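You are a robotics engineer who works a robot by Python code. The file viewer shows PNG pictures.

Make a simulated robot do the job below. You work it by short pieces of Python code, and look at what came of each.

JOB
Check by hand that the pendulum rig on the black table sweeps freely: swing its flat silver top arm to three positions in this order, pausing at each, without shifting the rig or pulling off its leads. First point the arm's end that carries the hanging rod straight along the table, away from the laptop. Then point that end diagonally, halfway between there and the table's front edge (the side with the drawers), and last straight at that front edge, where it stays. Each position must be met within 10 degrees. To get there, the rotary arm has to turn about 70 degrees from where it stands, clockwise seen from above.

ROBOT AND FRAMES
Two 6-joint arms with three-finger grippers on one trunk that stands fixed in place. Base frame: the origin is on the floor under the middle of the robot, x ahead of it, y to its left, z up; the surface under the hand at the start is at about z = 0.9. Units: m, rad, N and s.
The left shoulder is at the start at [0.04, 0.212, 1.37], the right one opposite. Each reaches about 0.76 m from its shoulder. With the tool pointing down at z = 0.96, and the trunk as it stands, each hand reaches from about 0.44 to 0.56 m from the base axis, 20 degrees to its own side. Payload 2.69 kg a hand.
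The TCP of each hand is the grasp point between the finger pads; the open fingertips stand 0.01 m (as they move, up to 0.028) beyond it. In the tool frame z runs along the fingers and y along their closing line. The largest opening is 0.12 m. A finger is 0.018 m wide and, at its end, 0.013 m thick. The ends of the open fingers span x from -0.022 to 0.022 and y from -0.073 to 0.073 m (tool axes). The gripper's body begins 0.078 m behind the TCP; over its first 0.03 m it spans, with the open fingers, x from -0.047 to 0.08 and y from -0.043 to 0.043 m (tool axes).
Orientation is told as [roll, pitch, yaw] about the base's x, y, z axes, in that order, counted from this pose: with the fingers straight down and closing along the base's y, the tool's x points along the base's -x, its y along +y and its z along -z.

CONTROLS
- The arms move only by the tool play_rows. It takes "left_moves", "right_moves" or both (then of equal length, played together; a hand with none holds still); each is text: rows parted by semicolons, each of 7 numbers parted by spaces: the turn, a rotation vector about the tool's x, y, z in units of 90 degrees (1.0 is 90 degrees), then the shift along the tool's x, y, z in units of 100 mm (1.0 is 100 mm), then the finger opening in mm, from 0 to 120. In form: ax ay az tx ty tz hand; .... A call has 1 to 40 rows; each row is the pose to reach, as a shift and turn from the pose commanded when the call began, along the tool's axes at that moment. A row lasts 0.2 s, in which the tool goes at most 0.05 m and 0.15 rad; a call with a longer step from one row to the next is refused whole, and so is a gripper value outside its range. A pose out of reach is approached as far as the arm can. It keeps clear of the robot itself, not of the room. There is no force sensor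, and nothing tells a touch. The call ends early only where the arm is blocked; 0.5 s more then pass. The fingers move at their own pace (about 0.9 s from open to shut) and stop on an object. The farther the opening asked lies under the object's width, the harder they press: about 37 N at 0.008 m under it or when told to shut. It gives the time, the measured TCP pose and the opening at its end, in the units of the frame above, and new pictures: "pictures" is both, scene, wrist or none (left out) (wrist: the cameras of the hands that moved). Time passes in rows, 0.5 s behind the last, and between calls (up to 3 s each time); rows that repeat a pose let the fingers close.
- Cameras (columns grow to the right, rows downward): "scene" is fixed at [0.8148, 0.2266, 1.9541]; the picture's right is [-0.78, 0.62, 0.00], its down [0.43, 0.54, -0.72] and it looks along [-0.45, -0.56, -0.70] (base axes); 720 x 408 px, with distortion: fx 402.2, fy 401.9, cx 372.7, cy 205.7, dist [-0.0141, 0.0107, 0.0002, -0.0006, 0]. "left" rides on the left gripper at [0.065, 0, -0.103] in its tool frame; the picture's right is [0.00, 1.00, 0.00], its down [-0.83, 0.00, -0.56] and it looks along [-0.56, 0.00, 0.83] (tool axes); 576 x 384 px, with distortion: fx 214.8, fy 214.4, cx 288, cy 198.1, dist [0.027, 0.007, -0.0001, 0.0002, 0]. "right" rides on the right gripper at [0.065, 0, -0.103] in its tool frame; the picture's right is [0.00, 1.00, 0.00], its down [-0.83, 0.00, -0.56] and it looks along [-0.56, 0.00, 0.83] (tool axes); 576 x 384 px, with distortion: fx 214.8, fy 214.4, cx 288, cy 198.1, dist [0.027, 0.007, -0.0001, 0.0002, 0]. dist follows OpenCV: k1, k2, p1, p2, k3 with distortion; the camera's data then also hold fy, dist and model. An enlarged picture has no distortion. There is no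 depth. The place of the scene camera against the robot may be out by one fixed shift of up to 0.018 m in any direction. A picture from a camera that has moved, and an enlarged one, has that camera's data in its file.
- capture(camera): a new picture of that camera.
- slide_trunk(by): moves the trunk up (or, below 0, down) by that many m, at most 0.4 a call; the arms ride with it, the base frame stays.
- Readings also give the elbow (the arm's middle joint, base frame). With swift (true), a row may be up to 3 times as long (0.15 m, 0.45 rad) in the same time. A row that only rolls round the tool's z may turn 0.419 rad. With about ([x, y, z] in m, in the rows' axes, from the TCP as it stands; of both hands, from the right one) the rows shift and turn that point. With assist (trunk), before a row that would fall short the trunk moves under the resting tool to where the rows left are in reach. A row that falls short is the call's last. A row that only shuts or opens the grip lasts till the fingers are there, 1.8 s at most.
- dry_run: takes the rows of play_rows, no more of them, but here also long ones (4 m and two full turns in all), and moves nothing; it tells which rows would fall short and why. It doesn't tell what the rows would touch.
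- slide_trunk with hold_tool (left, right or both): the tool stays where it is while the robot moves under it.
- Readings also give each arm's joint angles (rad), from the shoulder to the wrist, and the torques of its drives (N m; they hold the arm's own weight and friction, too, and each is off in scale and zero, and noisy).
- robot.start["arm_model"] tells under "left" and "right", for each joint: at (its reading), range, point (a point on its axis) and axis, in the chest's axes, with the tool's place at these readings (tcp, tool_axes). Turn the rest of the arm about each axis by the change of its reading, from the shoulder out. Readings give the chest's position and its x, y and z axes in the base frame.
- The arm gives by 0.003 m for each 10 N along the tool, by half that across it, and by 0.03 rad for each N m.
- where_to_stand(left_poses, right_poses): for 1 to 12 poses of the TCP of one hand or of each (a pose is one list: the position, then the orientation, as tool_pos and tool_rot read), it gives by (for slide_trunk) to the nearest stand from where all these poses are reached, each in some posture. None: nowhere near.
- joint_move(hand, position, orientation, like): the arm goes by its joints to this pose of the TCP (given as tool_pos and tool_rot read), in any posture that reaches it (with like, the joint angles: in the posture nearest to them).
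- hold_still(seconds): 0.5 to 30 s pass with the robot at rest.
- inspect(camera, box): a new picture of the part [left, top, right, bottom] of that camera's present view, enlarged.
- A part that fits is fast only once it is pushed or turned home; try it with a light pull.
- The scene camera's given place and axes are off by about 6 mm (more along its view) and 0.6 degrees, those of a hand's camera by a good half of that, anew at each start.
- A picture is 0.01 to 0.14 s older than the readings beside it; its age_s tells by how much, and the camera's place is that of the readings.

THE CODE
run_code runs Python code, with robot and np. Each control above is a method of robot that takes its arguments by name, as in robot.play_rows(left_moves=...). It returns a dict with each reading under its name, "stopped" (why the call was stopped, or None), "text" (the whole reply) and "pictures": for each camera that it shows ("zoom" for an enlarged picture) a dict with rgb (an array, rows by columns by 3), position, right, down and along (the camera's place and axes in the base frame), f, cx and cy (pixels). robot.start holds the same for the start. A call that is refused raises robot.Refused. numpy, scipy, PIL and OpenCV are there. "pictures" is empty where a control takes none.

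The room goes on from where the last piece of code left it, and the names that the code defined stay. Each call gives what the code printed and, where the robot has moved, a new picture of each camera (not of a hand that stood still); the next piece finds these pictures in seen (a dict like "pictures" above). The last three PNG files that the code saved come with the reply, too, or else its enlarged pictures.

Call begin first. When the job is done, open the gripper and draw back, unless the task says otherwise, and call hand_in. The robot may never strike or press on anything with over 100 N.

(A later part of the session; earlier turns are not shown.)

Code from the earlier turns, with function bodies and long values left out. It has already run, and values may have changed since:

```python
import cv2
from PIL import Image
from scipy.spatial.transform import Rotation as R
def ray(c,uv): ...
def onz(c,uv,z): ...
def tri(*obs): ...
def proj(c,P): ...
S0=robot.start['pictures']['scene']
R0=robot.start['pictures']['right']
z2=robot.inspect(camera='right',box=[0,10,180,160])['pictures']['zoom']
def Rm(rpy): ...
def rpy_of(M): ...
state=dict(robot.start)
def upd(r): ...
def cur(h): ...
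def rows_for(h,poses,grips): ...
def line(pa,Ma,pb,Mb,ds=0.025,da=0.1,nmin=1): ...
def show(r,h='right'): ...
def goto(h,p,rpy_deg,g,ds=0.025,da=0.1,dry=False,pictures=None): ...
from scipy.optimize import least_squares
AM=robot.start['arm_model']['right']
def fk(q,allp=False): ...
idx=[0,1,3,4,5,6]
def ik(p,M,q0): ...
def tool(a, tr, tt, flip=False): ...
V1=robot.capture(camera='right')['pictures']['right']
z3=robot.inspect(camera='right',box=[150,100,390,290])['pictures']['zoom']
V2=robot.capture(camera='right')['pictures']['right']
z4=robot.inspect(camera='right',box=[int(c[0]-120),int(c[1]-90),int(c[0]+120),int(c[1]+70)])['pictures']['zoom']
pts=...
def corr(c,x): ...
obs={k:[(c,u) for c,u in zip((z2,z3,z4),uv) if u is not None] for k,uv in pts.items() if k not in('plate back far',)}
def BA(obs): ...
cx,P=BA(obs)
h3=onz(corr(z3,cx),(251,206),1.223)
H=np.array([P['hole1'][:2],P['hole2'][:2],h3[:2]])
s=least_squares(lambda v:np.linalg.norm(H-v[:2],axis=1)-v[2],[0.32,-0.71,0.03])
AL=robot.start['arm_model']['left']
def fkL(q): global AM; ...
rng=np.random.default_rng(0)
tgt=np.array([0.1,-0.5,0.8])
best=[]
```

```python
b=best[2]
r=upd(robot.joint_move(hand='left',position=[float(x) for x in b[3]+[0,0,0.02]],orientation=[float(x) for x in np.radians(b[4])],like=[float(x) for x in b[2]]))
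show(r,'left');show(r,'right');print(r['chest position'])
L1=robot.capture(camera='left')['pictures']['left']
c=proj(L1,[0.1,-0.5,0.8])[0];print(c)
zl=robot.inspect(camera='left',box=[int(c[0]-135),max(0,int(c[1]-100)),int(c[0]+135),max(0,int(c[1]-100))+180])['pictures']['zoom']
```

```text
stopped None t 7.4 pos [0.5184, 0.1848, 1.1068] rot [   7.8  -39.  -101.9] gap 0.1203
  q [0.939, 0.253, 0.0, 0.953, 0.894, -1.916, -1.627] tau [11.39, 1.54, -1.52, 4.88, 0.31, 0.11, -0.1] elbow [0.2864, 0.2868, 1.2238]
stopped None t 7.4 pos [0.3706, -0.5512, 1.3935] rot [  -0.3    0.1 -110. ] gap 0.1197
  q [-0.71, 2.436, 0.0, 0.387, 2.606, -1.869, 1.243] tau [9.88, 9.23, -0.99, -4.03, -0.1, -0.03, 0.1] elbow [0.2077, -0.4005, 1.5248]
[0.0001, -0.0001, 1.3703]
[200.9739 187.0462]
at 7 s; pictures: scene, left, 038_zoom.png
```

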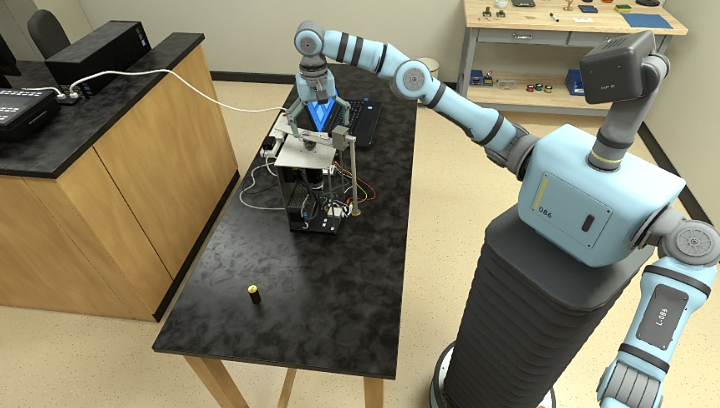

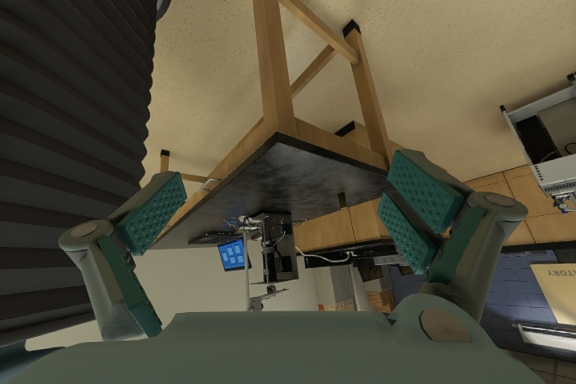

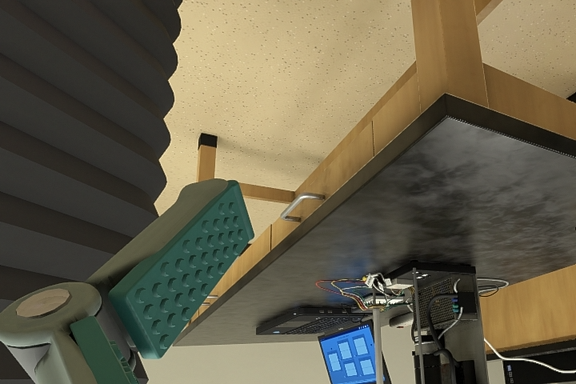

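```python
piv=np.array([0.3225,-0.711]);a0=114.5;rb=0.1145;zt=1.321
def u(a): return np.array([np.cos(np.radians(a)),np.sin(np.radians(a)),0])
def pt(a,r,z,t=0): return np.r_[piv,z]+r*u(a)+t*u(a+90)
print(pt(a0,rb,zt))
r=goto('right',[0.29,-0.58,1.39],[0,0,-70],120)
p=pt(a0,rb,1.375,0.035)
r=goto('right',p,[0,0,a0-180+10],120,dry=True)
if 'every row' in r['text']:
    r=goto('right',p,[0,0,a0-180+10],120)
V3=robot.capture(camera='right')['pictures']['right']
c=proj(corr(V3,cx),pt(a0,rb,1.29))[0];print(c)
z5=robot.inspect(camera='right',box=[int(c[0]-120),int(c[1]-80),int(c[0]+120),int(c[1]+80)])['pictures']['zoom']
```

```text
[ 0.275  -0.6068  1.321 ]
stopped None t 9.4 pos [0.288, -0.5787, 1.3885] rot [  0.    0.1 -69.9] gap 0.1197
  q [-0.192, 2.225, 0.0, 0.902, 2.22, -1.792, 0.693] tau [5.73, 11.97, -0.74, -2.96, -0.13, -0.04, 0.07] elbow [0.0999, -0.4452, 1.5384]
every row is in reach
stopped None t 10.6 pos [0.2447, -0.6212, 1.3741] rot [  0.3  -0.1 -55.3] gap 0.1197
  q [-0.073, 2.098, 0.0, 0.831, 2.03, -1.855, 0.312] tau [3.62, 14.54, -0.89, -1.92, -0.13, -0.07, 0.11] elbow [0.0782, -0.4643, 1.5149]
[322.1312 140.2537]
at 11 s; pictures: scene, right, 044_zoom.png
```

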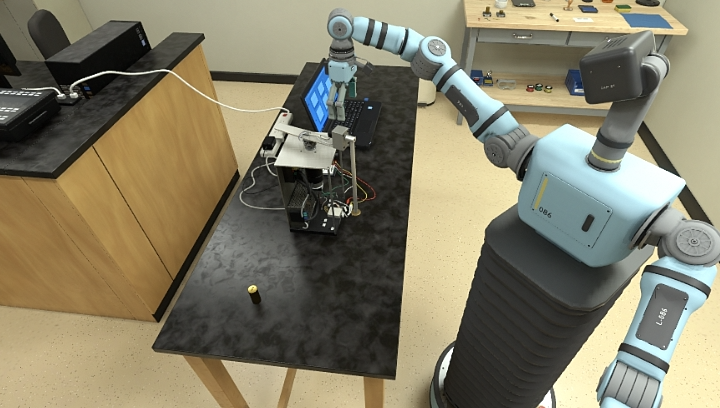

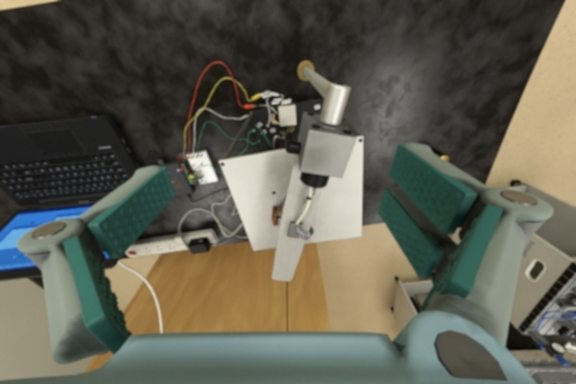

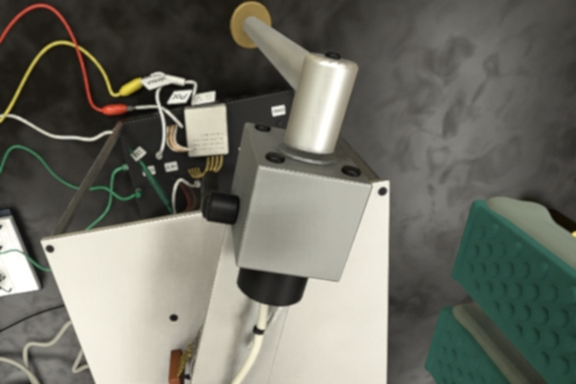

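```python
obs['blk top outer near'][2]=(z4,(120,151))
obs['blk top outer near'].append((z5,(372,181)))
obs['blk top inner near'].append((z5,(340,281)))
obs['blk top inner far'].append((z5,(238,266)))
obs['blk top outer far'].append((z5,(258,164)))
obs['plate screw'].append((z5,(383,191)))
obs['plate screw far'].append((z5,(50,249)))
obs['shaft screw'].append((z5,(333,55)))
obs['rod weight'].append((z5,(250,24)))
obs['hole3']=[(z3,(251,206)),(z5,(174,318))]
cx,P=BA(obs)
def loc(p,a=None):
    a=a0 if a is None else a
    d=p-np.r_[piv,0];return np.array([d@u(a),d@u(a+90),p[2]])
for k in P: print(k,P[k],loc(P[k]),tri(*[(corr(c,cx),u_) for c,u_ in obs[k]])[1])
C=lambda c:corr(c,cx)
k,e=tri((C(z5),(207,205)),(C(z3),(218,128)));print('knob end',loc(k),e)
k,e=tri((C(z5),(207,205)),(C(z2),(235,65)));print('knob end',loc(k),e)
def pol(p): d=p[:2]-piv;return round(np.linalg.norm(d),3),round(np.degrees(np.arctan2(d[1],d[0]))),round(p[2],3)
for n,o in {'red clip':((z5,(115,109)),(z3,(218,47)),(z4,(207,68))),'yellow clip':((z5,(131,87)),(z3,(228,27)),(z4,(200,48))),'label':((z5,(162,81)),(z3,(248,19))),
 'red loop':((V3,(217,62)),(V1,(203,90))),'yellow loop':((V3,(227,77)),(V1,(213,102)))}.items():
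    p,e=tri(*[(C(c),u_) for c,u_ in o]);print(n,p,pol(p),e)
print('weight',pol(P['rod weight']))
```

```text
cam [ 0.0047  0.0051  0.0031  0.0017 -0.0022  0.0055] rms 1.0055239272760939
blk top outer near [ 0.2846 -0.5841  1.3189] [ 0.1312 -0.0181  1.3189] [0.004, 0.0019, 0.0011, 0.002]
blk top inner near [ 0.2982 -0.6147  1.3207] [ 0.0977 -0.0178  1.3207] [0.0006, 0.0005, 0.0004, 0.0003]
blk top inner far [ 0.2665 -0.6297  1.3193] [0.0972 0.0172 1.3193] [0.0006, 0.0008, 0.0007, 0.0007]
blk top outer far [ 0.2518 -0.5995  1.3182] [0.1308 0.0181 1.3182] [0.0003, 0.0009, 0.0005, 0.0004]
blk bottom outer near [ 0.2847 -0.5846  1.2618] [ 0.1307 -0.018   1.2618] [0.0007, 0.0009, 0.0005]
shaft screw [ 0.2555 -0.5638  1.2971] [ 0.1617 -0.      1.2971] [0.0002, 0.0003, 0.0002, 0.0003]
plate screw [ 0.3358 -0.5916  1.2211] [ 0.1031 -0.0617  1.2211] [0.0003, 0.0004, 0.0002, 0.0005]
plate screw far [ 0.2114 -0.7155  1.2204] [0.0419 0.1029 1.2204] [0.0005, 0.0004, 0.0008]
hole1 [ 0.3563 -0.7111  1.2208] [-0.0141 -0.0307  1.2208] [0.0003, 0.0008, 0.0005]
hole2 [ 0.325  -0.6781  1.2224] [ 0.0289 -0.016   1.2224] [0.0, 0.0]
tail near [ 0.3863 -0.8107  1.2677] [-0.1172 -0.0167  1.2677] [0.0008, 0.0006, 0.0003]
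tail far [ 0.3584 -0.8221  1.269 ] [-0.116   0.0134  1.269 ] [0.0009, 0.0007, 0.0006]
hub top [ 0.3265 -0.7221  1.2682] [-0.0117  0.0009  1.2682] [0.0009, 0.0011, 0.0008]
plate back near [ 0.4531 -0.7047  1.2202] [-0.0484 -0.1215  1.2202] [0.0003, 0.0003]
rod weight [ 0.258  -0.5718  0.9961] [0.1534 0.0009 0.9961] [0.0007, 0.0015, 0.0009, 0.0013]
battery [ 0.6662 -0.5316  0.9701] [ 0.0207 -0.3872  0.9701] [0.0014, 0.0019, 0.0006]
hole3 [ 0.2907 -0.7172  1.2167] [0.0076 0.0315 1.2167] [0.0008, 0.0008]
knob end [0.1071 0.0299 1.2899] [0.0021, 0.0021]
knob end [0.1071 0.0294 1.2976] [0.0007, 0.0007]
red clip [ 0.1983 -0.7101  0.9132] (np.float64(0.124), 180, np.float64(0.913)) [0.0002, 0.0004, 0.0002]
yellow clip [ 0.2018 -0.6825  0.9127] (np.float64(0.124), 167, np.float64(0.913)) [0.0008, 0.0022, 0.0014]
label [ 0.2233 -0.66    0.9164] (np.float64(0.112), 153, np.float64(0.916)) [0.001, 0.001]
red loop [ 0.0849 -0.6838  0.8481] (np.float64(0.239), 173, np.float64(0.848)) [0.001, 0.001]
yellow loop [ 0.1233 -0.6922  0.8812] (np.float64(0.2), 175, np.float64(0.881)) [0.0011, 0.0011]
weight (np.float64(0.153), 115, np.float64(0.996))
at 11 s; pictures: none, as the robot has not moved
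```

```python
z6=robot.inspect(camera='right',box=[275,120,335,160])['pictures']['zoom']
def onplane(c,uv,n,p0):
    o,v=ray(c,uv);return o+v*((p0-o)@n)/(v@n)
for uv in [(236,208),(237,194),(235,223)]:
    print(loc(onplane(C(z5),uv,u(a0+90),pt(a0,0,0,0.018))))
rk=0.126
r=goto('right',pt(a0,rk,1.375),[0,0,a0-180],120)
r=upd(robot.play_rows(right_moves='0 0 0 0 0 0 50; 0 0 0 0 0 0 50'));show(r)
V4=robot.capture(camera='right')['pictures']['right']
z7=robot.inspect(camera='right',box=[168,80,408,240])['pictures']['zoom']
```

```text
[0.1046 0.018  1.2868]
[0.108  0.018  1.2808]
[0.1011 0.018  1.2933]
stopped None t 11.6 pos [0.2707, -0.5961, 1.376] rot [ -0.2  -0.2 -65.6] gap 0.1197
  q [-0.122, 2.15, 0.0, 0.927, 2.114, -1.803, 0.602] tau [5.36, 13.09, -0.88, -2.9, 0.01, -0.07, 0.06] elbow [0.0865, -0.4586, 1.5247]
stopped None t 12.8 pos [0.2705, -0.5962, 1.3759] rot [ -0.2  -0.1 -65.6] gap 0.0496
  q [-0.12, 2.149, 0.0, 0.925, 2.112, -1.803, 0.6] tau [4.65, 13.65, -0.89, -2.64, -0.07, -0.12, 0.09] elbow [0.0864, -0.4574, 1.5276]
at 13 s; pictures: scene, right, 046_zoom.png, 050_zoom.png
```

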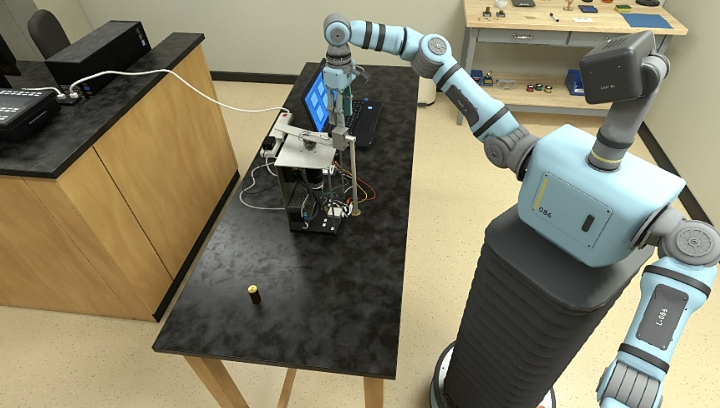

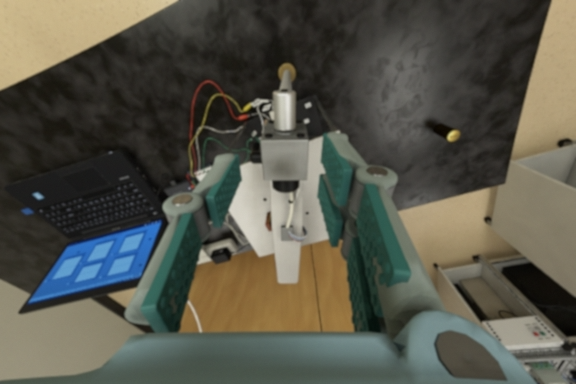

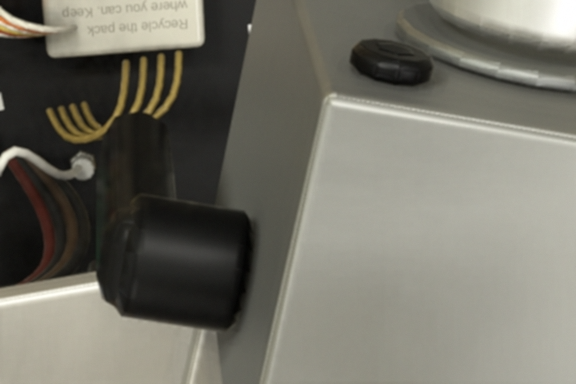

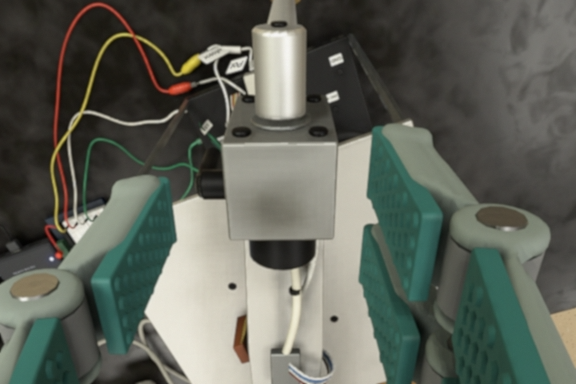

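```python
p0,M0=cur('right')
for uv,y in (((164,178),-0.0248),((175,226),-0.0248),((373,128),0.0248),((367,186),0.0248),((364,225),0.0248),((360,275),0.0248)):
    X=onplane(C(z7),uv,M0[:,1],p0+M0[:,1]*y);print(uv,M0.T@(X-p0))
for uv in ((223,142),(337,142),(229,239),(333,239)):
    X=onz(C(z7),uv,1.319);print('blk',loc(X),M0.T@(X-p0))
zs=robot.inspect(camera='scene',box=[290,85,395,145])['pictures']['zoom']
```

```text
(164, 178) [ 0.0123 -0.0248  0.0116]
(175, 226) [-0.0024 -0.0248  0.0158]
(373, 128) [0.0198 0.0248 0.0246]
(367, 186) [0.0041 0.0248 0.0259]
(364, 225) [-0.007   0.0248  0.0251]
(360, 275) [-0.0228  0.0248  0.0243]
blk [0.1315 0.0162 1.319 ] [ 0.0056 -0.0162  0.057 ]
blk [ 0.1314 -0.0194  1.319 ] [0.0056 0.0193 0.0568]
blk [0.0971 0.0166 1.319 ] [-0.0289 -0.0166  0.057 ]
blk [ 0.097  -0.0197  1.319 ] [-0.0289  0.0197  0.0569]
at 13 s; pictures: 052_zoom.png
```

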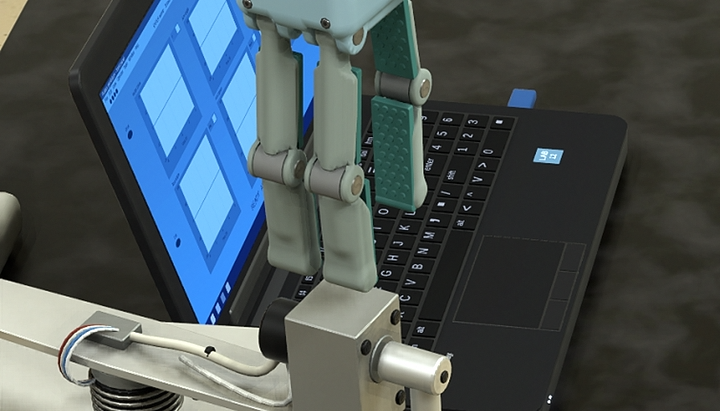

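```python
zt=1.319;W=0.036;E=0.021;HH=-0.005
def beta(a):
    s=np.clip((95-a)/50,0,1.2);return 19*s**1.4
def cage(a,side,g=0.05,h=HH,b=None):
    b=beta(a) if b is None else b;br=np.radians(b)
    tcw=W/2-g/2*np.cos(br)+E*np.sin(br);tccw=(g/2+h*np.sin(br))/np.cos(br)-W/2
    t=(tcw+tccw)/2+side*(tccw-tcw)/2   # side -1: pushing CW, +1: pushing CCW
    return pt(a,rk,zt+h,t),tool(a,0,b,True)
q=state['right_joint angles']
for a in list(range(115,40,-10))+list(range(55,141,10)):
    p,M=cage(a,0);q,e=ik(p,M,q);print(a,round(beta(a),1),p,q[idx].round(2),round(e,4))
r=goto('right',pt(a0,rk,1.347),[0,0,a0-180],50,ds=0.008)
z8=robot.inspect(camera='right',box=[168,60,408,220])['pictures']['zoom']
zs=robot.inspect(camera='scene',box=[290,95,395,155])['pictures']['zoom']
```

```text
115 0.0 [ 0.2693 -0.5968  1.314 ] [ 0.03  1.96  1.15  1.91 -1.75  0.74] 0.0
105 0.0 [ 0.2899 -0.5893  1.314 ] [-0.11  2.04  1.11  2.04 -1.67  0.9 ] 0.0
95 0.0 [ 0.3115 -0.5855  1.314 ] [-0.27  2.12  1.04  2.18 -1.6   1.03] 0.0
85 2.0 [ 0.3332 -0.5855  1.314 ] [-0.37  2.17  0.96  2.28 -1.55  1.17] 0.0
75 5.3 [ 0.3543 -0.5891  1.314 ] [-0.43  2.2   0.92  2.34 -1.48  1.32] 0.0
65 9.3 [ 0.3743 -0.5961  1.314 ] [-0.47  2.22  0.9   2.36 -1.39  1.49] 0.0
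55 13.9 [ 0.3926 -0.6063  1.314 ] [-0.49  2.24  0.91  2.35 -1.29  1.68] 0.0
45 19.0 [ 0.4088 -0.6191  1.314 ] [-0.52  2.25  0.92  2.3  -1.19  1.89] 0.0
55 13.9 [ 0.3926 -0.6063  1.314 ] [-0.49  2.24  0.91  2.35 -1.29  1.68] 0.0
65 9.3 [ 0.3743 -0.5961  1.314 ] [-0.47  2.22  0.9   2.36 -1.39  1.49] 0.0
75 5.3 [ 0.3543 -0.5891  1.314 ] [-0.43  2.2   0.92  2.34 -1.48  1.32] 0.0
85 2.0 [ 0.3332 -0.5855  1.314 ] [-0.37  2.17  0.96  2.28 -1.55  1.17] 0.0
95 0.0 [ 0.3115 -0.5855  1.314 ] [-0.27  2.12  1.04  2.18 -1.6   1.03] 0.0
105 0.0 [ 0.2899 -0.5893  1.314 ] [-0.11  2.04  1.11  2.04 -1.67  0.9 ] 0.0
115 0.0 [ 0.2693 -0.5968  1.314 ] [ 0.03  1.96  1.15  1.91 -1.75  0.74] 0.0
125 0.0 [ 0.2502 -0.6078  1.314 ] [ 0.16  1.88  1.15  1.79 -1.85  0.54] 0.0
135 0.0 [ 0.2334 -0.6219  1.314 ] [ 0.26  1.83  1.11  1.69 -1.92  0.31] 0.0
stopped None t 14.0 pos [0.2706, -0.5984, 1.3466] rot [  0.2  -0.1 -65.5] gap 0.0496
  q [-0.051, 2.066, 0.0, 1.038, 2.032, -1.768, 0.672] tau [4.66, 13.75, -0.76, -2.36, -0.01, -0.16, 0.06] elbow [0.0732, -0.4681, 1.5091]
at 14 s; pictures: scene, right, 054_zoom.png, 055_zoom.png
```

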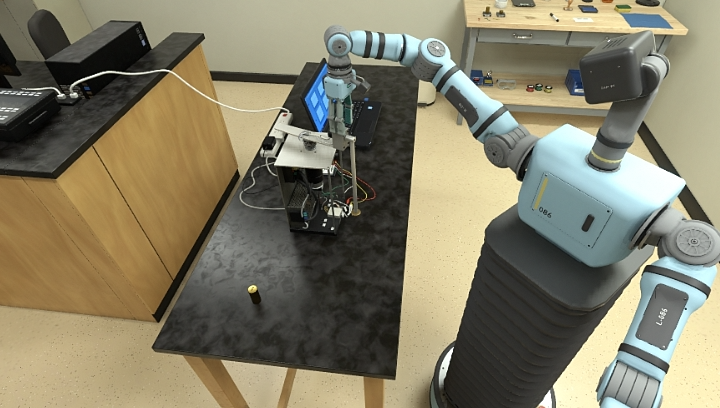

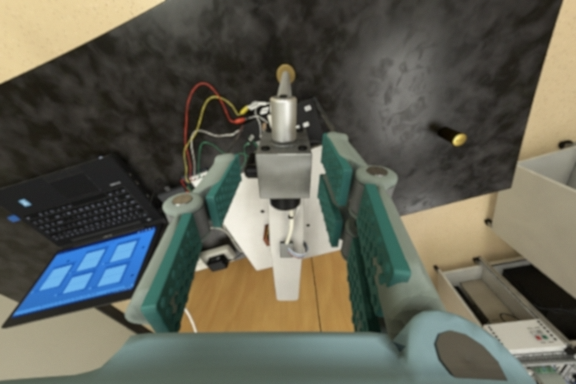

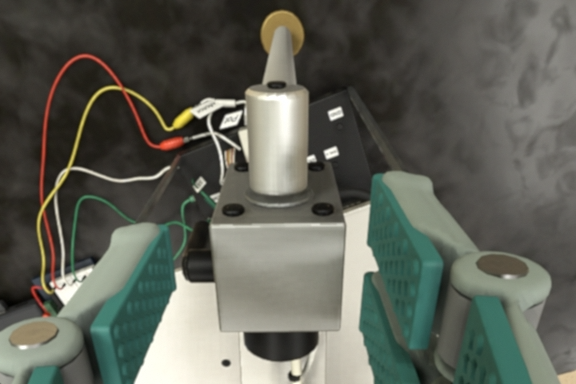

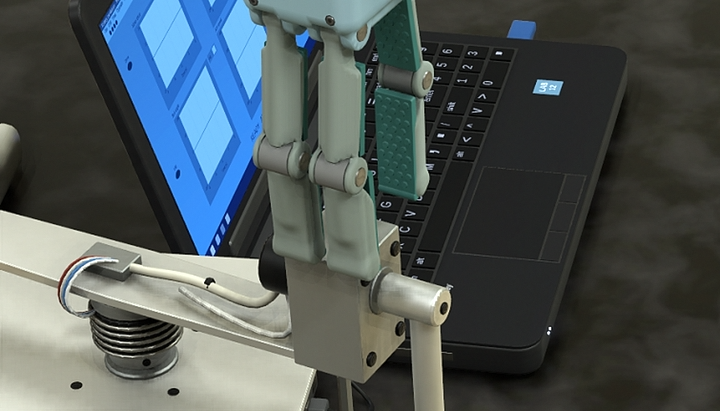

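```python
r=goto('right',pt(a0,rk+0.001,1.314,-0.001),[0,0,a0-180],50,ds=0.005)
z9=robot.inspect(camera='right',box=[168,70,408,270])['pictures']['zoom']
zs=robot.inspect(camera='scene',box=[290,105,395,165])['pictures']['zoom']
```

```text
stopped None t 15.8 pos [0.27, -0.5944, 1.3141] rot [  0.2  -0.1 -65.5] gap 0.0496
  q [0.052, 1.95, 0.0, 1.175, 1.906, -1.759, 0.771] tau [4.25, 13.94, -0.88, -1.73, -0.06, -0.14, 0.1] elbow [0.0601, -0.4846, 1.4783]
at 16 s; pictures: scene, right, 058_zoom.png, 059_zoom.png
```

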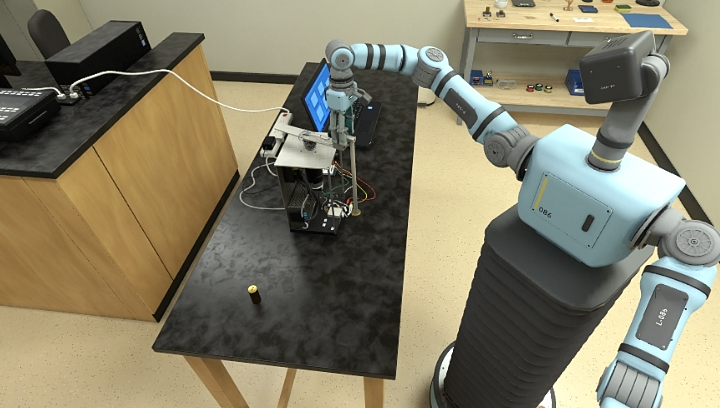

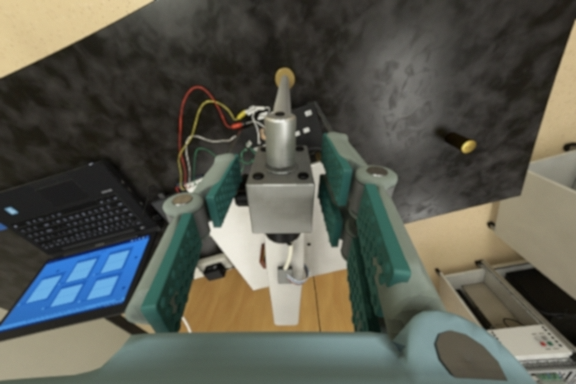

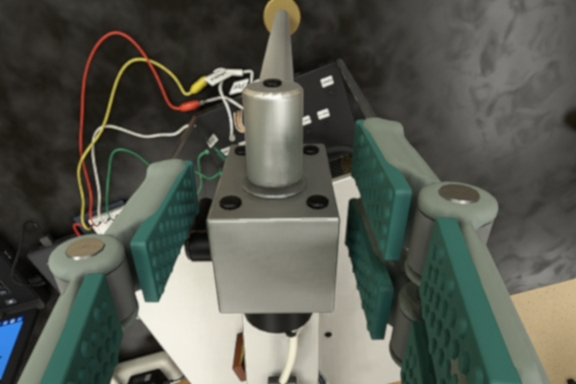

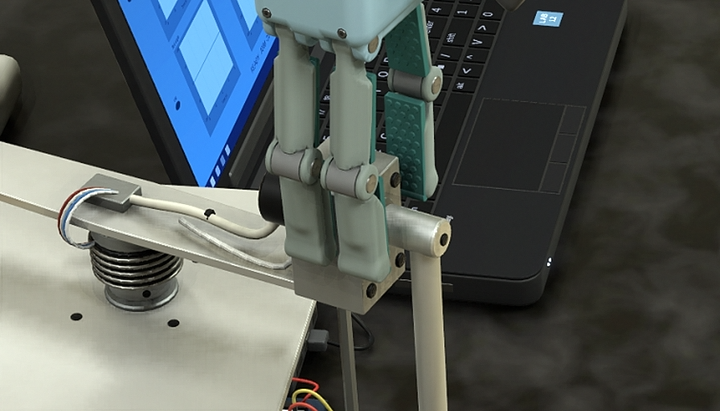

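```python
def sweep(aa,ab,sa,sb,n,g=50,hold=2,dry=False):
    p0,M0=cur('right');pa,Ma=cage(aa,sa,g/1000);off=p0-pa
    ps=[]
    for i in range(1,n+1):
        x=i/n;s=0.5-0.5*np.cos(np.pi*x);k=min(1,x*4)
        p,M=cage(aa+(ab-aa)*s,sa+(sb-sa)*k,g/1000)
        ps.append((p+off*(1-k),M))
    ps+=[ps[-1]]*hold
    s=rows_for('right',ps,[g]*len(ps))
    d=robot.dry_run(right_moves=s);print(d['text'],'start off',off)
    if dry or 'every row' not in d['text']: return
    r=upd(robot.play_rows(right_moves=s));show(r);print('wanted',ps[-1][0],np.degrees(rpy_of(ps[-1][1])));return r
def overlay(c,a,name):
    im=np.ascontiguousarray(c['rgb']).copy();cc=C(c)
    def dot(p,col):
        x,y=proj(cc,p)[0]
        if abs(x)<2000 and abs(y)<2000: cv2.circle(im,(int(round(x)),int(round(y))),3,col,1,cv2.LINE_AA)
    for rr in (0.0972,0.131):
        for t in (-0.018,0.018): dot(pt(a,rr,zt,t),(255,0,0))
    dot(pt(a,0.1617,1.2971),(255,0,0));dot(pt(a,-0.117,1.268,0.015),(255,0,0));dot(pt(a,-0.117,1.268,-0.015),(255,0,0))
    for k in ('plate screw','plate screw far','hole1','hole2','plate back near'): dot(P[k],(0,120,255))
    Image.fromarray(im).save(name)
r=sweep(a0,105,0,-1,16)
z=robot.inspect(camera='right',box=[108,90,468,330])['pictures']['zoom'];overlay(z,105,'ov.png')
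```

```text
every row is in reach start off [-0.0002  0.0019  0.0001]
stopped None t 19.5 pos [0.2974, -0.5869, 1.3136] rot [ -0.6   0.1 -74.9] gap 0.0496
  q [-0.171, 2.073, 0.0, 1.096, 2.091, -1.646, 0.892] tau [6.03, 12.88, -0.94, -2.7, -0.1, -0.14, 0.07] elbow [0.0885, -0.472, 1.5054]
wanted [ 0.2967 -0.5875  1.314 ] [  0.   0. -75.]
at 20 s; pictures: scene, right, ov.png
```

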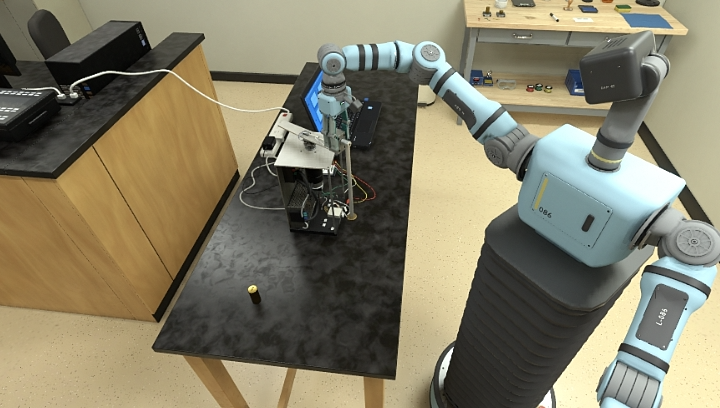

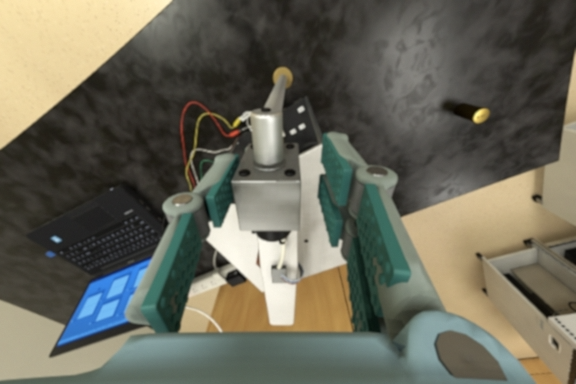

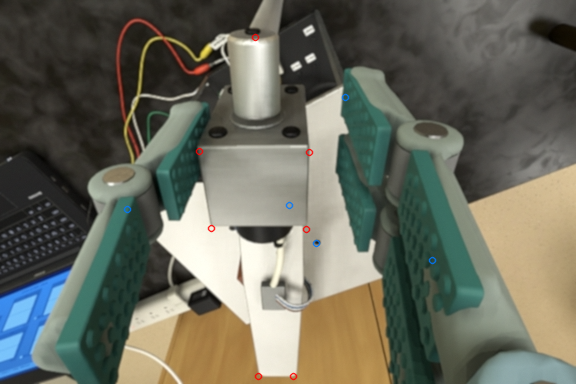

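```python
r=sweep(105,45.5,-1,-1,38)
r=upd(robot.hold_still(seconds=3));show(r)
z=robot.inspect(camera='right',box=[108,90,468,330])['pictures']['zoom'];overlay(z,45.5,'ov.png');za=z
zs=robot.inspect(camera='scene',box=[220,90,430,250])['pictures']['zoom'];Image.fromarray(zs['rgb']).save('zs.png')
```

```text
every row is in reach start off [ 0.0007  0.0006 -0.0004]
stopped None t 27.6 pos [0.4105, -0.6203, 1.3147] rot [  18.7    0.1 -134.7] gap 0.0496
  q [-0.531, 2.257, 0.0, 0.902, 2.316, -1.197, 1.869] tau [8.78, 10.95, -0.88, -4.41, -0.25, 0.4, 0.09] elbow [0.1565, -0.4375, 1.5136]
wanted [ 0.4101 -0.6204  1.314 ] [  18.7345    0.     -134.5   ]
stopped None t 30.6 pos [0.4105, -0.6203, 1.3147] rot [  18.8    0.2 -134.7] gap 0.0496
  q [-0.529, 2.257, 0.0, 0.902, 2.316, -1.197, 1.869] tau [8.47, 11.34, -0.93, -4.5, -0.23, 0.38, 0.09] elbow [0.1565, -0.4375, 1.5136]
at 31 s; pictures: scene, right, ov.png, zs.png
```

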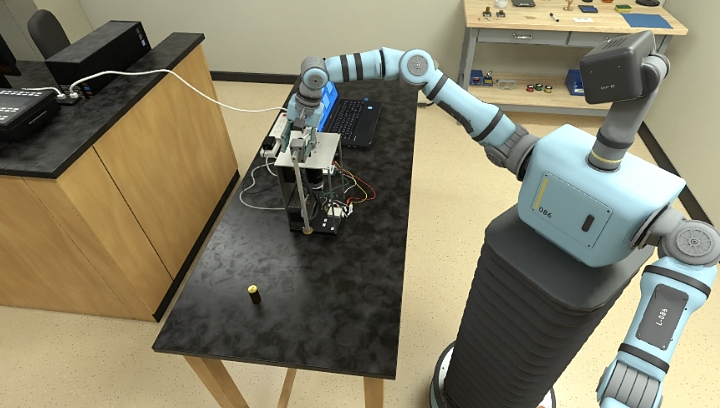

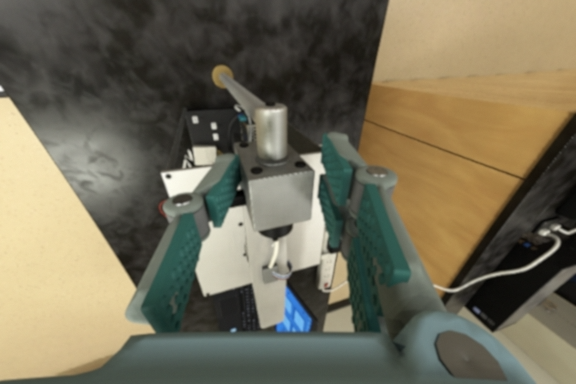

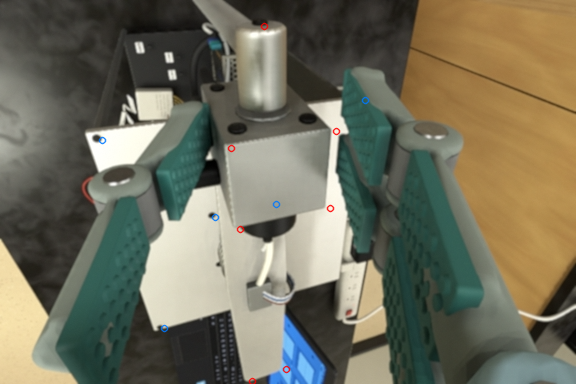

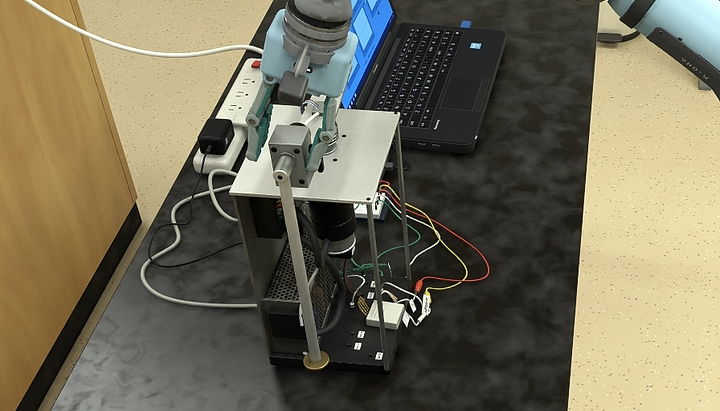

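```python
def ang(c,blk,tail):
    B=np.array([onz(C(c),uv,zt) for uv in blk]);T=np.array([onz(C(c),uv,1.268) for uv in tail])
    b=B.mean(0);t=T.mean(0)
    print('block',b,'tail',t,'line angle',np.degrees(np.arctan2(*(b-t)[1::-1])).round(1),'from pivot',np.degrees(np.arctan2(*(b[:2]-piv)[::-1])).round(1),'r',np.linalg.norm(b[:2]-piv).round(4))
ang(za,[(225,144),(330,127),(325,203),(234,223)],[(243,381),(282,369)])
def rigshift():
    s=robot.capture(camera='scene')['pictures']['scene']
    A=cv2.cvtColor(S0['rgb'],cv2.COLOR_RGB2GRAY).astype(np.float32);B=cv2.cvtColor(s['rgb'],cv2.COLOR_RGB2GRAY).astype(np.float32)
    for n,(x0,y0,x1,y1) in {'base':(318,215,342,238),'plate left':(270,156,290,172),'battery':(243,280,265,308),'leads':(355,175,380,205)}.items():
        m=cv2.matchTemplate(B[y0-5:y1+5,x0-5:x1+5],A[y0:y1,x0:x1],cv2.TM_CCOEFF_NORMED);j=np.unravel_index(m.argmax(),m.shape);print(n,(j[1]-5,j[0]-5),round(float(m.max()),2))
rigshift()
```

```text
block [ 0.4027 -0.6263  1.319 ] tail [ 0.2396 -0.7876  1.268 ] line angle 44.7 from pivot 46.6 r 0.1166
base (np.int64(0), np.int64(0)) 1.0
plate left (np.int64(0), np.int64(0)) 1.0
battery (np.int64(0), np.int64(0)) 1.0
leads (np.int64(0), np.int64(0)) 0.7
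at 31 s; pictures: none, as the robot has not moved
```

```python
r=sweep(45.5,90,-1,1,34)
r=upd(robot.hold_still(seconds=3));show(r)
z=robot.inspect(camera='right',box=[108,90,468,340])['pictures']['zoom'];overlay(z,90,'ov.png');zb=z
zs=robot.inspect(camera='scene',box=[220,90,430,250])['pictures']['zoom'];Image.fromarray(zs['rgb']).save('zs.png')
rigshift()
```

```text
every row is in reach start off [0.0004 0.0001 0.0007]
stopped None t 37.9 pos [0.3153, -0.5857, 1.3132] rot [  0.7   0.2 -89.8] gap 0.0496
  q [-0.258, 2.117, 0.0, 1.044, 2.178, -1.59, 1.124] tau [6.17, 13.05, -0.87, -3.07, -0.08, -0.1, 0.1] elbow [0.1068, -0.4634, 1.5134]
wanted [ 0.3156 -0.585   1.314 ] [  0.7564   0.     -90.    ]
stopped None t 40.9 pos [0.3154, -0.5857, 1.3132] rot [  0.7   0.2 -89.8] gap 0.0496
  q [-0.258, 2.117, 0.0, 1.044, 2.178, -1.59, 1.124] tau [6.1, 12.87, -0.87, -3.14, -0.06, -0.09, 0.1] elbow [0.1068, -0.4634, 1.5134]
base (np.int64(0), np.int64(0)) 0.97
plate left (np.int64(0), np.int64(0)) 1.0
battery (np.int64(0), np.int64(0)) 1.0
leads (np.int64(0), np.int64(0)) 0.7
at 41 s; pictures: scene, right, ov.png, zs.png
```

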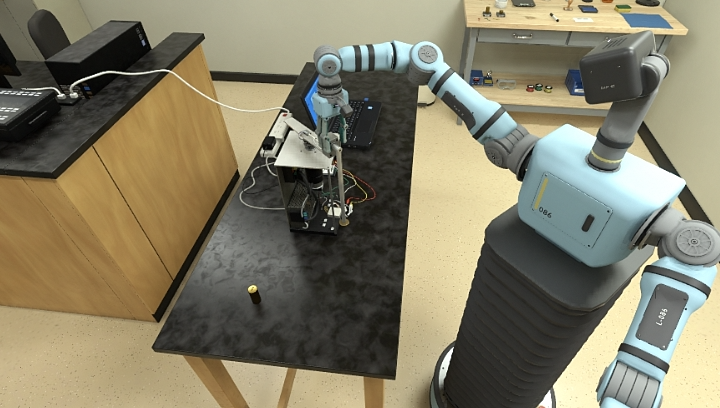

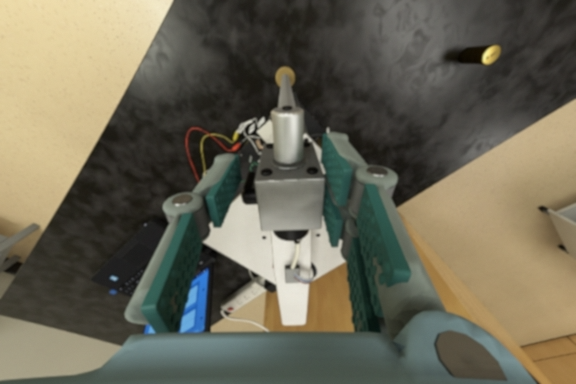

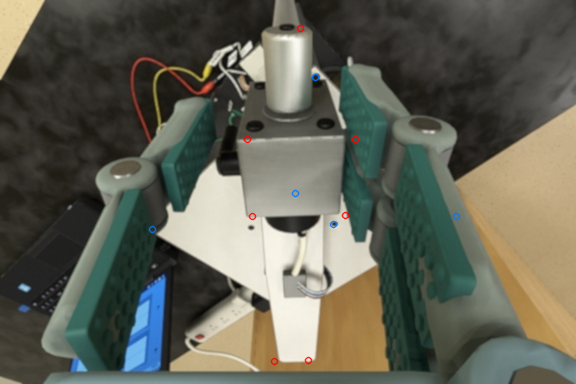

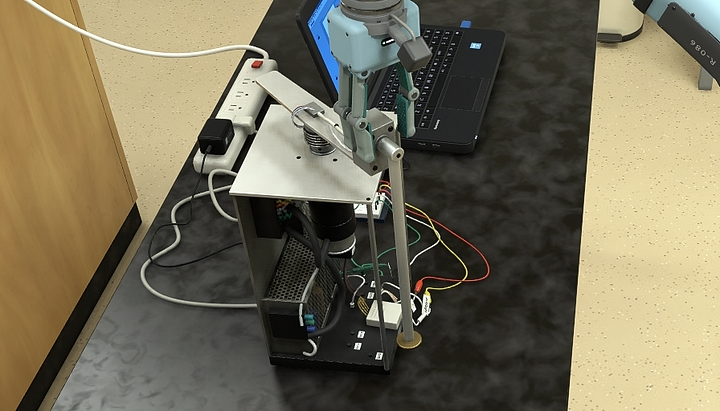

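```python
blk=[(238,139),(345,137),(340,213),(246,214)];tail=[(278,362),(316,362)]
ang(zb,blk,tail)
b_=np.mean([onz(C(zb),uv,zt) for uv in blk],0);a_=np.degrees(np.arctan2(*(b_[:2]-piv)[::-1]))
if abs(a_-90.3)<4:
    r=sweep(90,134,1,1,34)
    if r:
        r=upd(robot.hold_still(seconds=3));show(r)
        z=robot.inspect(camera='right',box=[108,90,468,340])['pictures']['zoom'];overlay(z,135,'ov.png');zc=z
        zs=robot.inspect(camera='scene',box=[220,90,430,250])['pictures']['zoom'];Image.fromarray(zs['rgb']).save('zs.png')
        rigshift()
```

```text
block [ 0.3199 -0.5962  1.319 ] tail [ 0.3276 -0.8304  1.268 ] line angle 91.9 from pivot 91.3 r 0.1148
every row is in reach start off [-0.0002 -0.0007 -0.0008]
stopped None t 48.2 pos [0.2285, -0.6258, 1.3145] rot [ -0.2  -0.3 -46.1] gap 0.0496
  q [0.318, 1.803, 0.0, 1.114, 1.63, -1.951, 0.319] tau [3.19, 14.61, -0.94, 0.05, -0.11, -0.12, 0.11] elbow [0.045, -0.4958, 1.4435]
wanted [ 0.2299 -0.6252  1.314 ] [  0.   0. -46.]
stopped None t 51.2 pos [0.2285, -0.6258, 1.3146] rot [ -0.2  -0.3 -46.1] gap 0.0496
  q [0.318, 1.803, 0.0, 1.115, 1.628, -1.951, 0.319] tau [3.02, 14.21, -0.77, -0.29, -0.1, -0.17, 0.09] elbow [0.045, -0.4958, 1.4435]
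base (np.int64(0), np.int64(0)) 1.0
plate left (np.int64(0), np.int64(0)) 0.99
battery (np.int64(0), np.int64(0)) 1.0
leads (np.int64(5), np.int64(-5)) 0.48
at 51 s; pictures: scene, right, ov.png, zs.png
```

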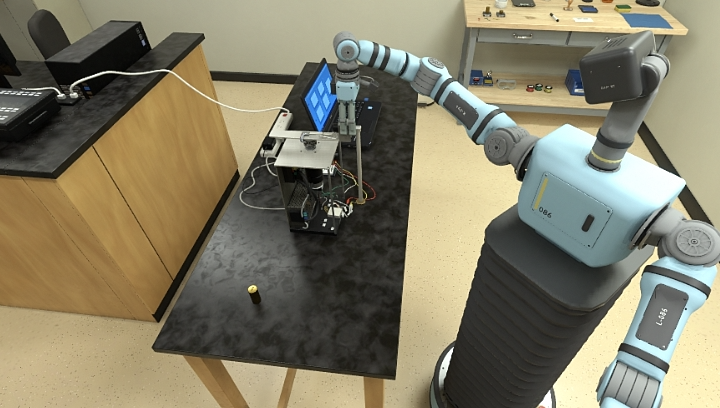

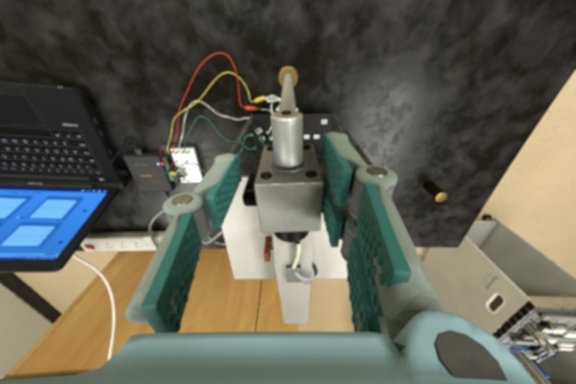

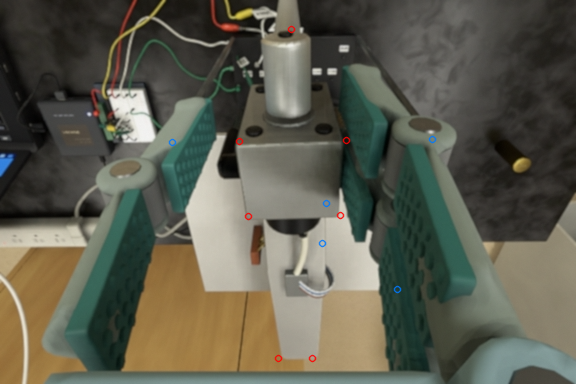

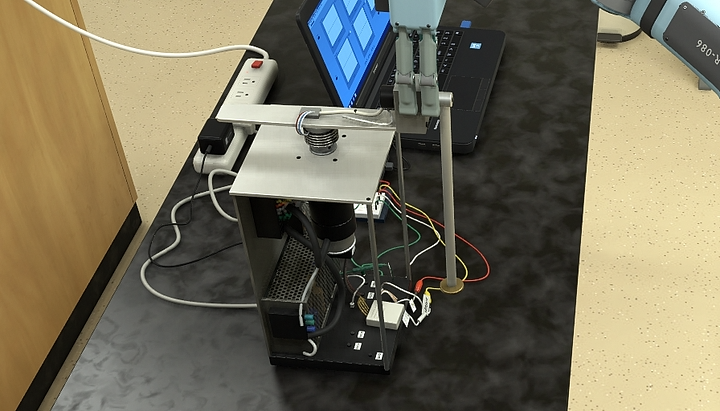

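```python
ang(zc,[(237,144),(344,142),(339,216),(246,218)],[(281,359),(318,359)])
p0,M0=cur('right')
p1=p0-0.0065*u(135+90);p2=p1+[0,0,0.065]
ps=line(p0,M0,p1,M0,ds=0.002)+[(p1,M0)]+line(p1,M0,p2,M0,ds=0.006)
s=rows_for('right',ps,[50]*len(ps));d=robot.dry_run(right_moves=s);print(d['text'])
if 'every row' in d['text']:
    r=upd(robot.play_rows(right_moves=s));show(r)
    z=robot.inspect(camera='right',box=[138,80,438,300])['pictures']['zoom'];overlay(z,135,'ov.png')
```

```text
block [ 0.242  -0.6314  1.319 ] tail [ 0.4094 -0.7926  1.268 ] line angle 136.1 from pivot 135.3 r 0.1132
every row is in reach
stopped None t 54.8 pos [0.2341, -0.6193, 1.3803] rot [ -0.2  -0.3 -46.1] gap 0.0496
  q [0.009, 2.08, 0.0, 0.885, 1.97, -1.887, 0.178] tau [3.17, 14.38, -1.01, -1.59, -0.14, -0.03, 0.14] elbow [0.0667, -0.4693, 1.5171]
at 55 s; pictures: scene, right, ov.png
```

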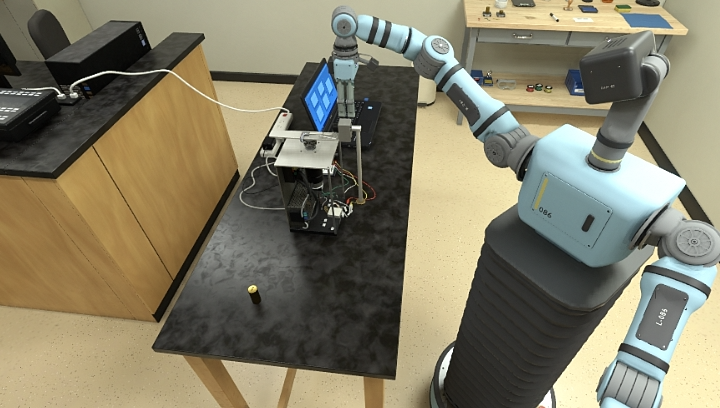

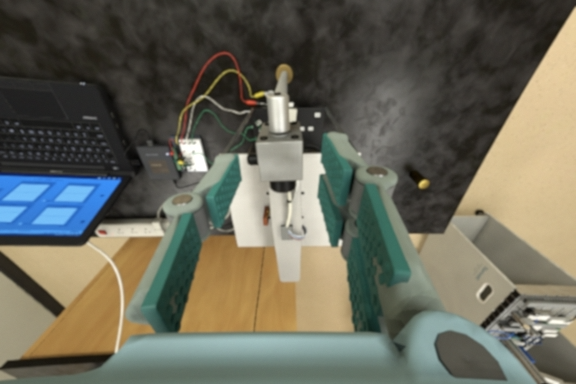

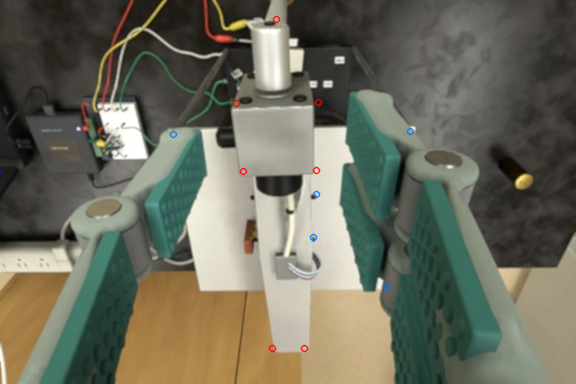

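```python
r=goto('right',[0.29,-0.53,1.42],[0,0,-46],120,dry=True)
if 'every row' in r['text']:
    r=goto('right',[0.29,-0.53,1.42],[0,0,-46],120,ds=0.015)
r=goto('right',[0.32,-0.44,1.45],[0,0,-46],120,dry=True)
if 'every row' in r['text']:
    r=goto('right',[0.32,-0.44,1.45],[0,0,-46],120,ds=0.02)
r=upd(robot.hold_still(seconds=8));show(r)
V=robot.capture(camera='right')['pictures']['right'];c=proj(C(V),pt(135,0.03,1.27))[0]
z=robot.inspect(camera='right',box=[max(0,int(c[0]-120)),int(c[1]-110),max(0,int(c[0]-120))+240,int(c[1]+80)])['pictures']['zoom'];overlay(z,135.3,'ov.png')
zs=robot.inspect(camera='scene',box=[240,90,400,250])['pictures']['zoom'];Image.fromarray(zs['rgb']).save('zs.png')
rigshift()
```

```text
every row is in reach
stopped None t 57.0 pos [0.2894, -0.5314, 1.4173] rot [ -0.2   0.2 -46.1] gap 0.1198
  q [-0.093, 2.307, 0.0, 1.07, 2.279, -1.817, 0.429] tau [5.68, 11.14, -0.82, -3.45, -0.02, -0.17, 0.05] elbow [0.0862, -0.4301, 1.5651]
every row is in reach
stopped None t 58.7 pos [0.32, -0.4374, 1.4525] rot [ -0.2   0.1 -46.1] gap 0.1198
  q [-0.122, 2.548, 0.0, 1.208, 2.539, -1.754, 0.6] tau [5.49, 7.89, -0.84, -4.48, 0.0, -0.02, 0.06] elbow [0.0974, -0.3743, 1.6073]
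stopped None t 66.7 pos [0.3198, -0.4391, 1.4524] rot [  0.1   0.1 -46.1] gap 0.1198
  q [-0.12, 2.545, 0.0, 1.208, 2.543, -1.751, 0.6] tau [6.03, 8.51, -0.91, -4.21, -0.06, -0.1, 0.09] elbow [0.0957, -0.3765, 1.606]
base (np.int64(0), np.int64(0)) 1.0
plate left (np.int64(0), np.int64(0)) 1.0
battery (np.int64(0), np.int64(0)) 1.0
leads (np.int64(5), np.int64(-5)) 0.48
at 67 s; pictures: scene, right, ov.png, zs.png
```

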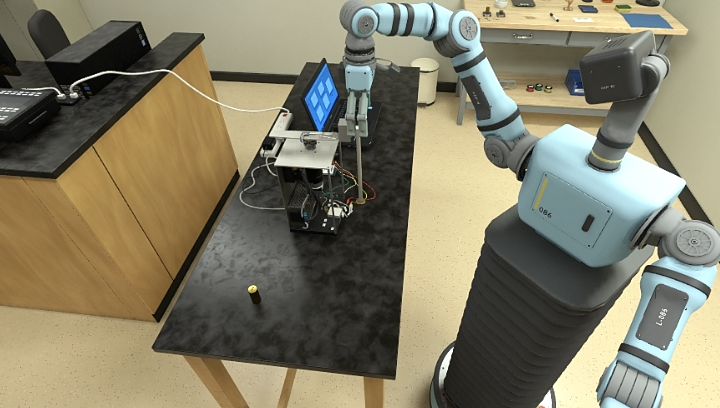

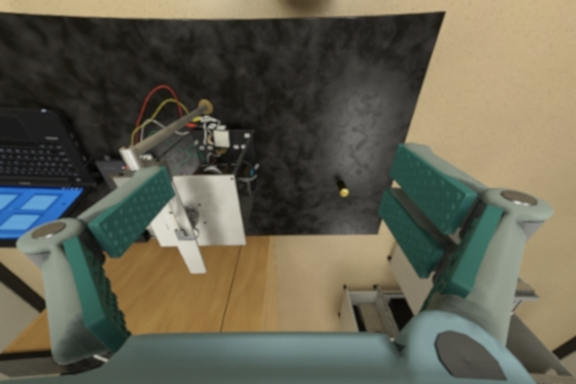

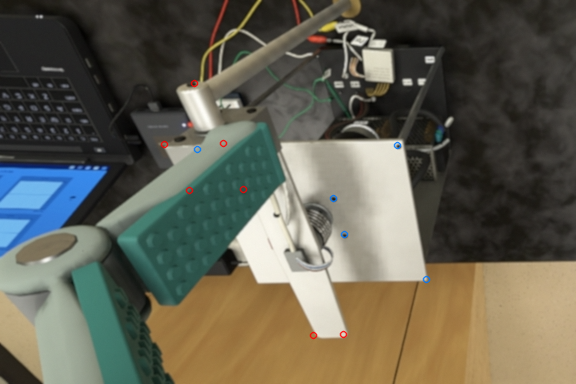

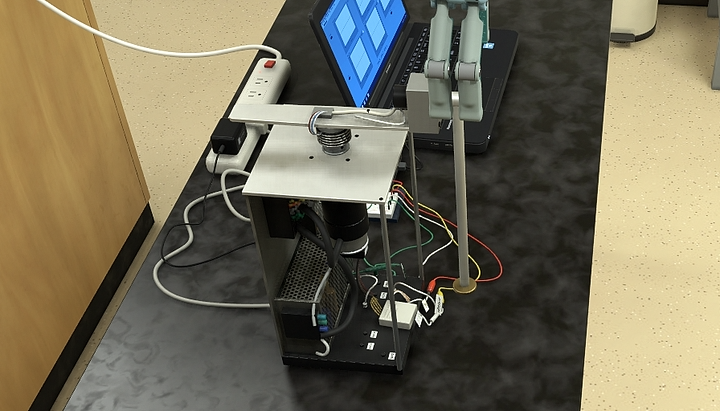

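Request:
hand_in()

```text
Handed in.
```

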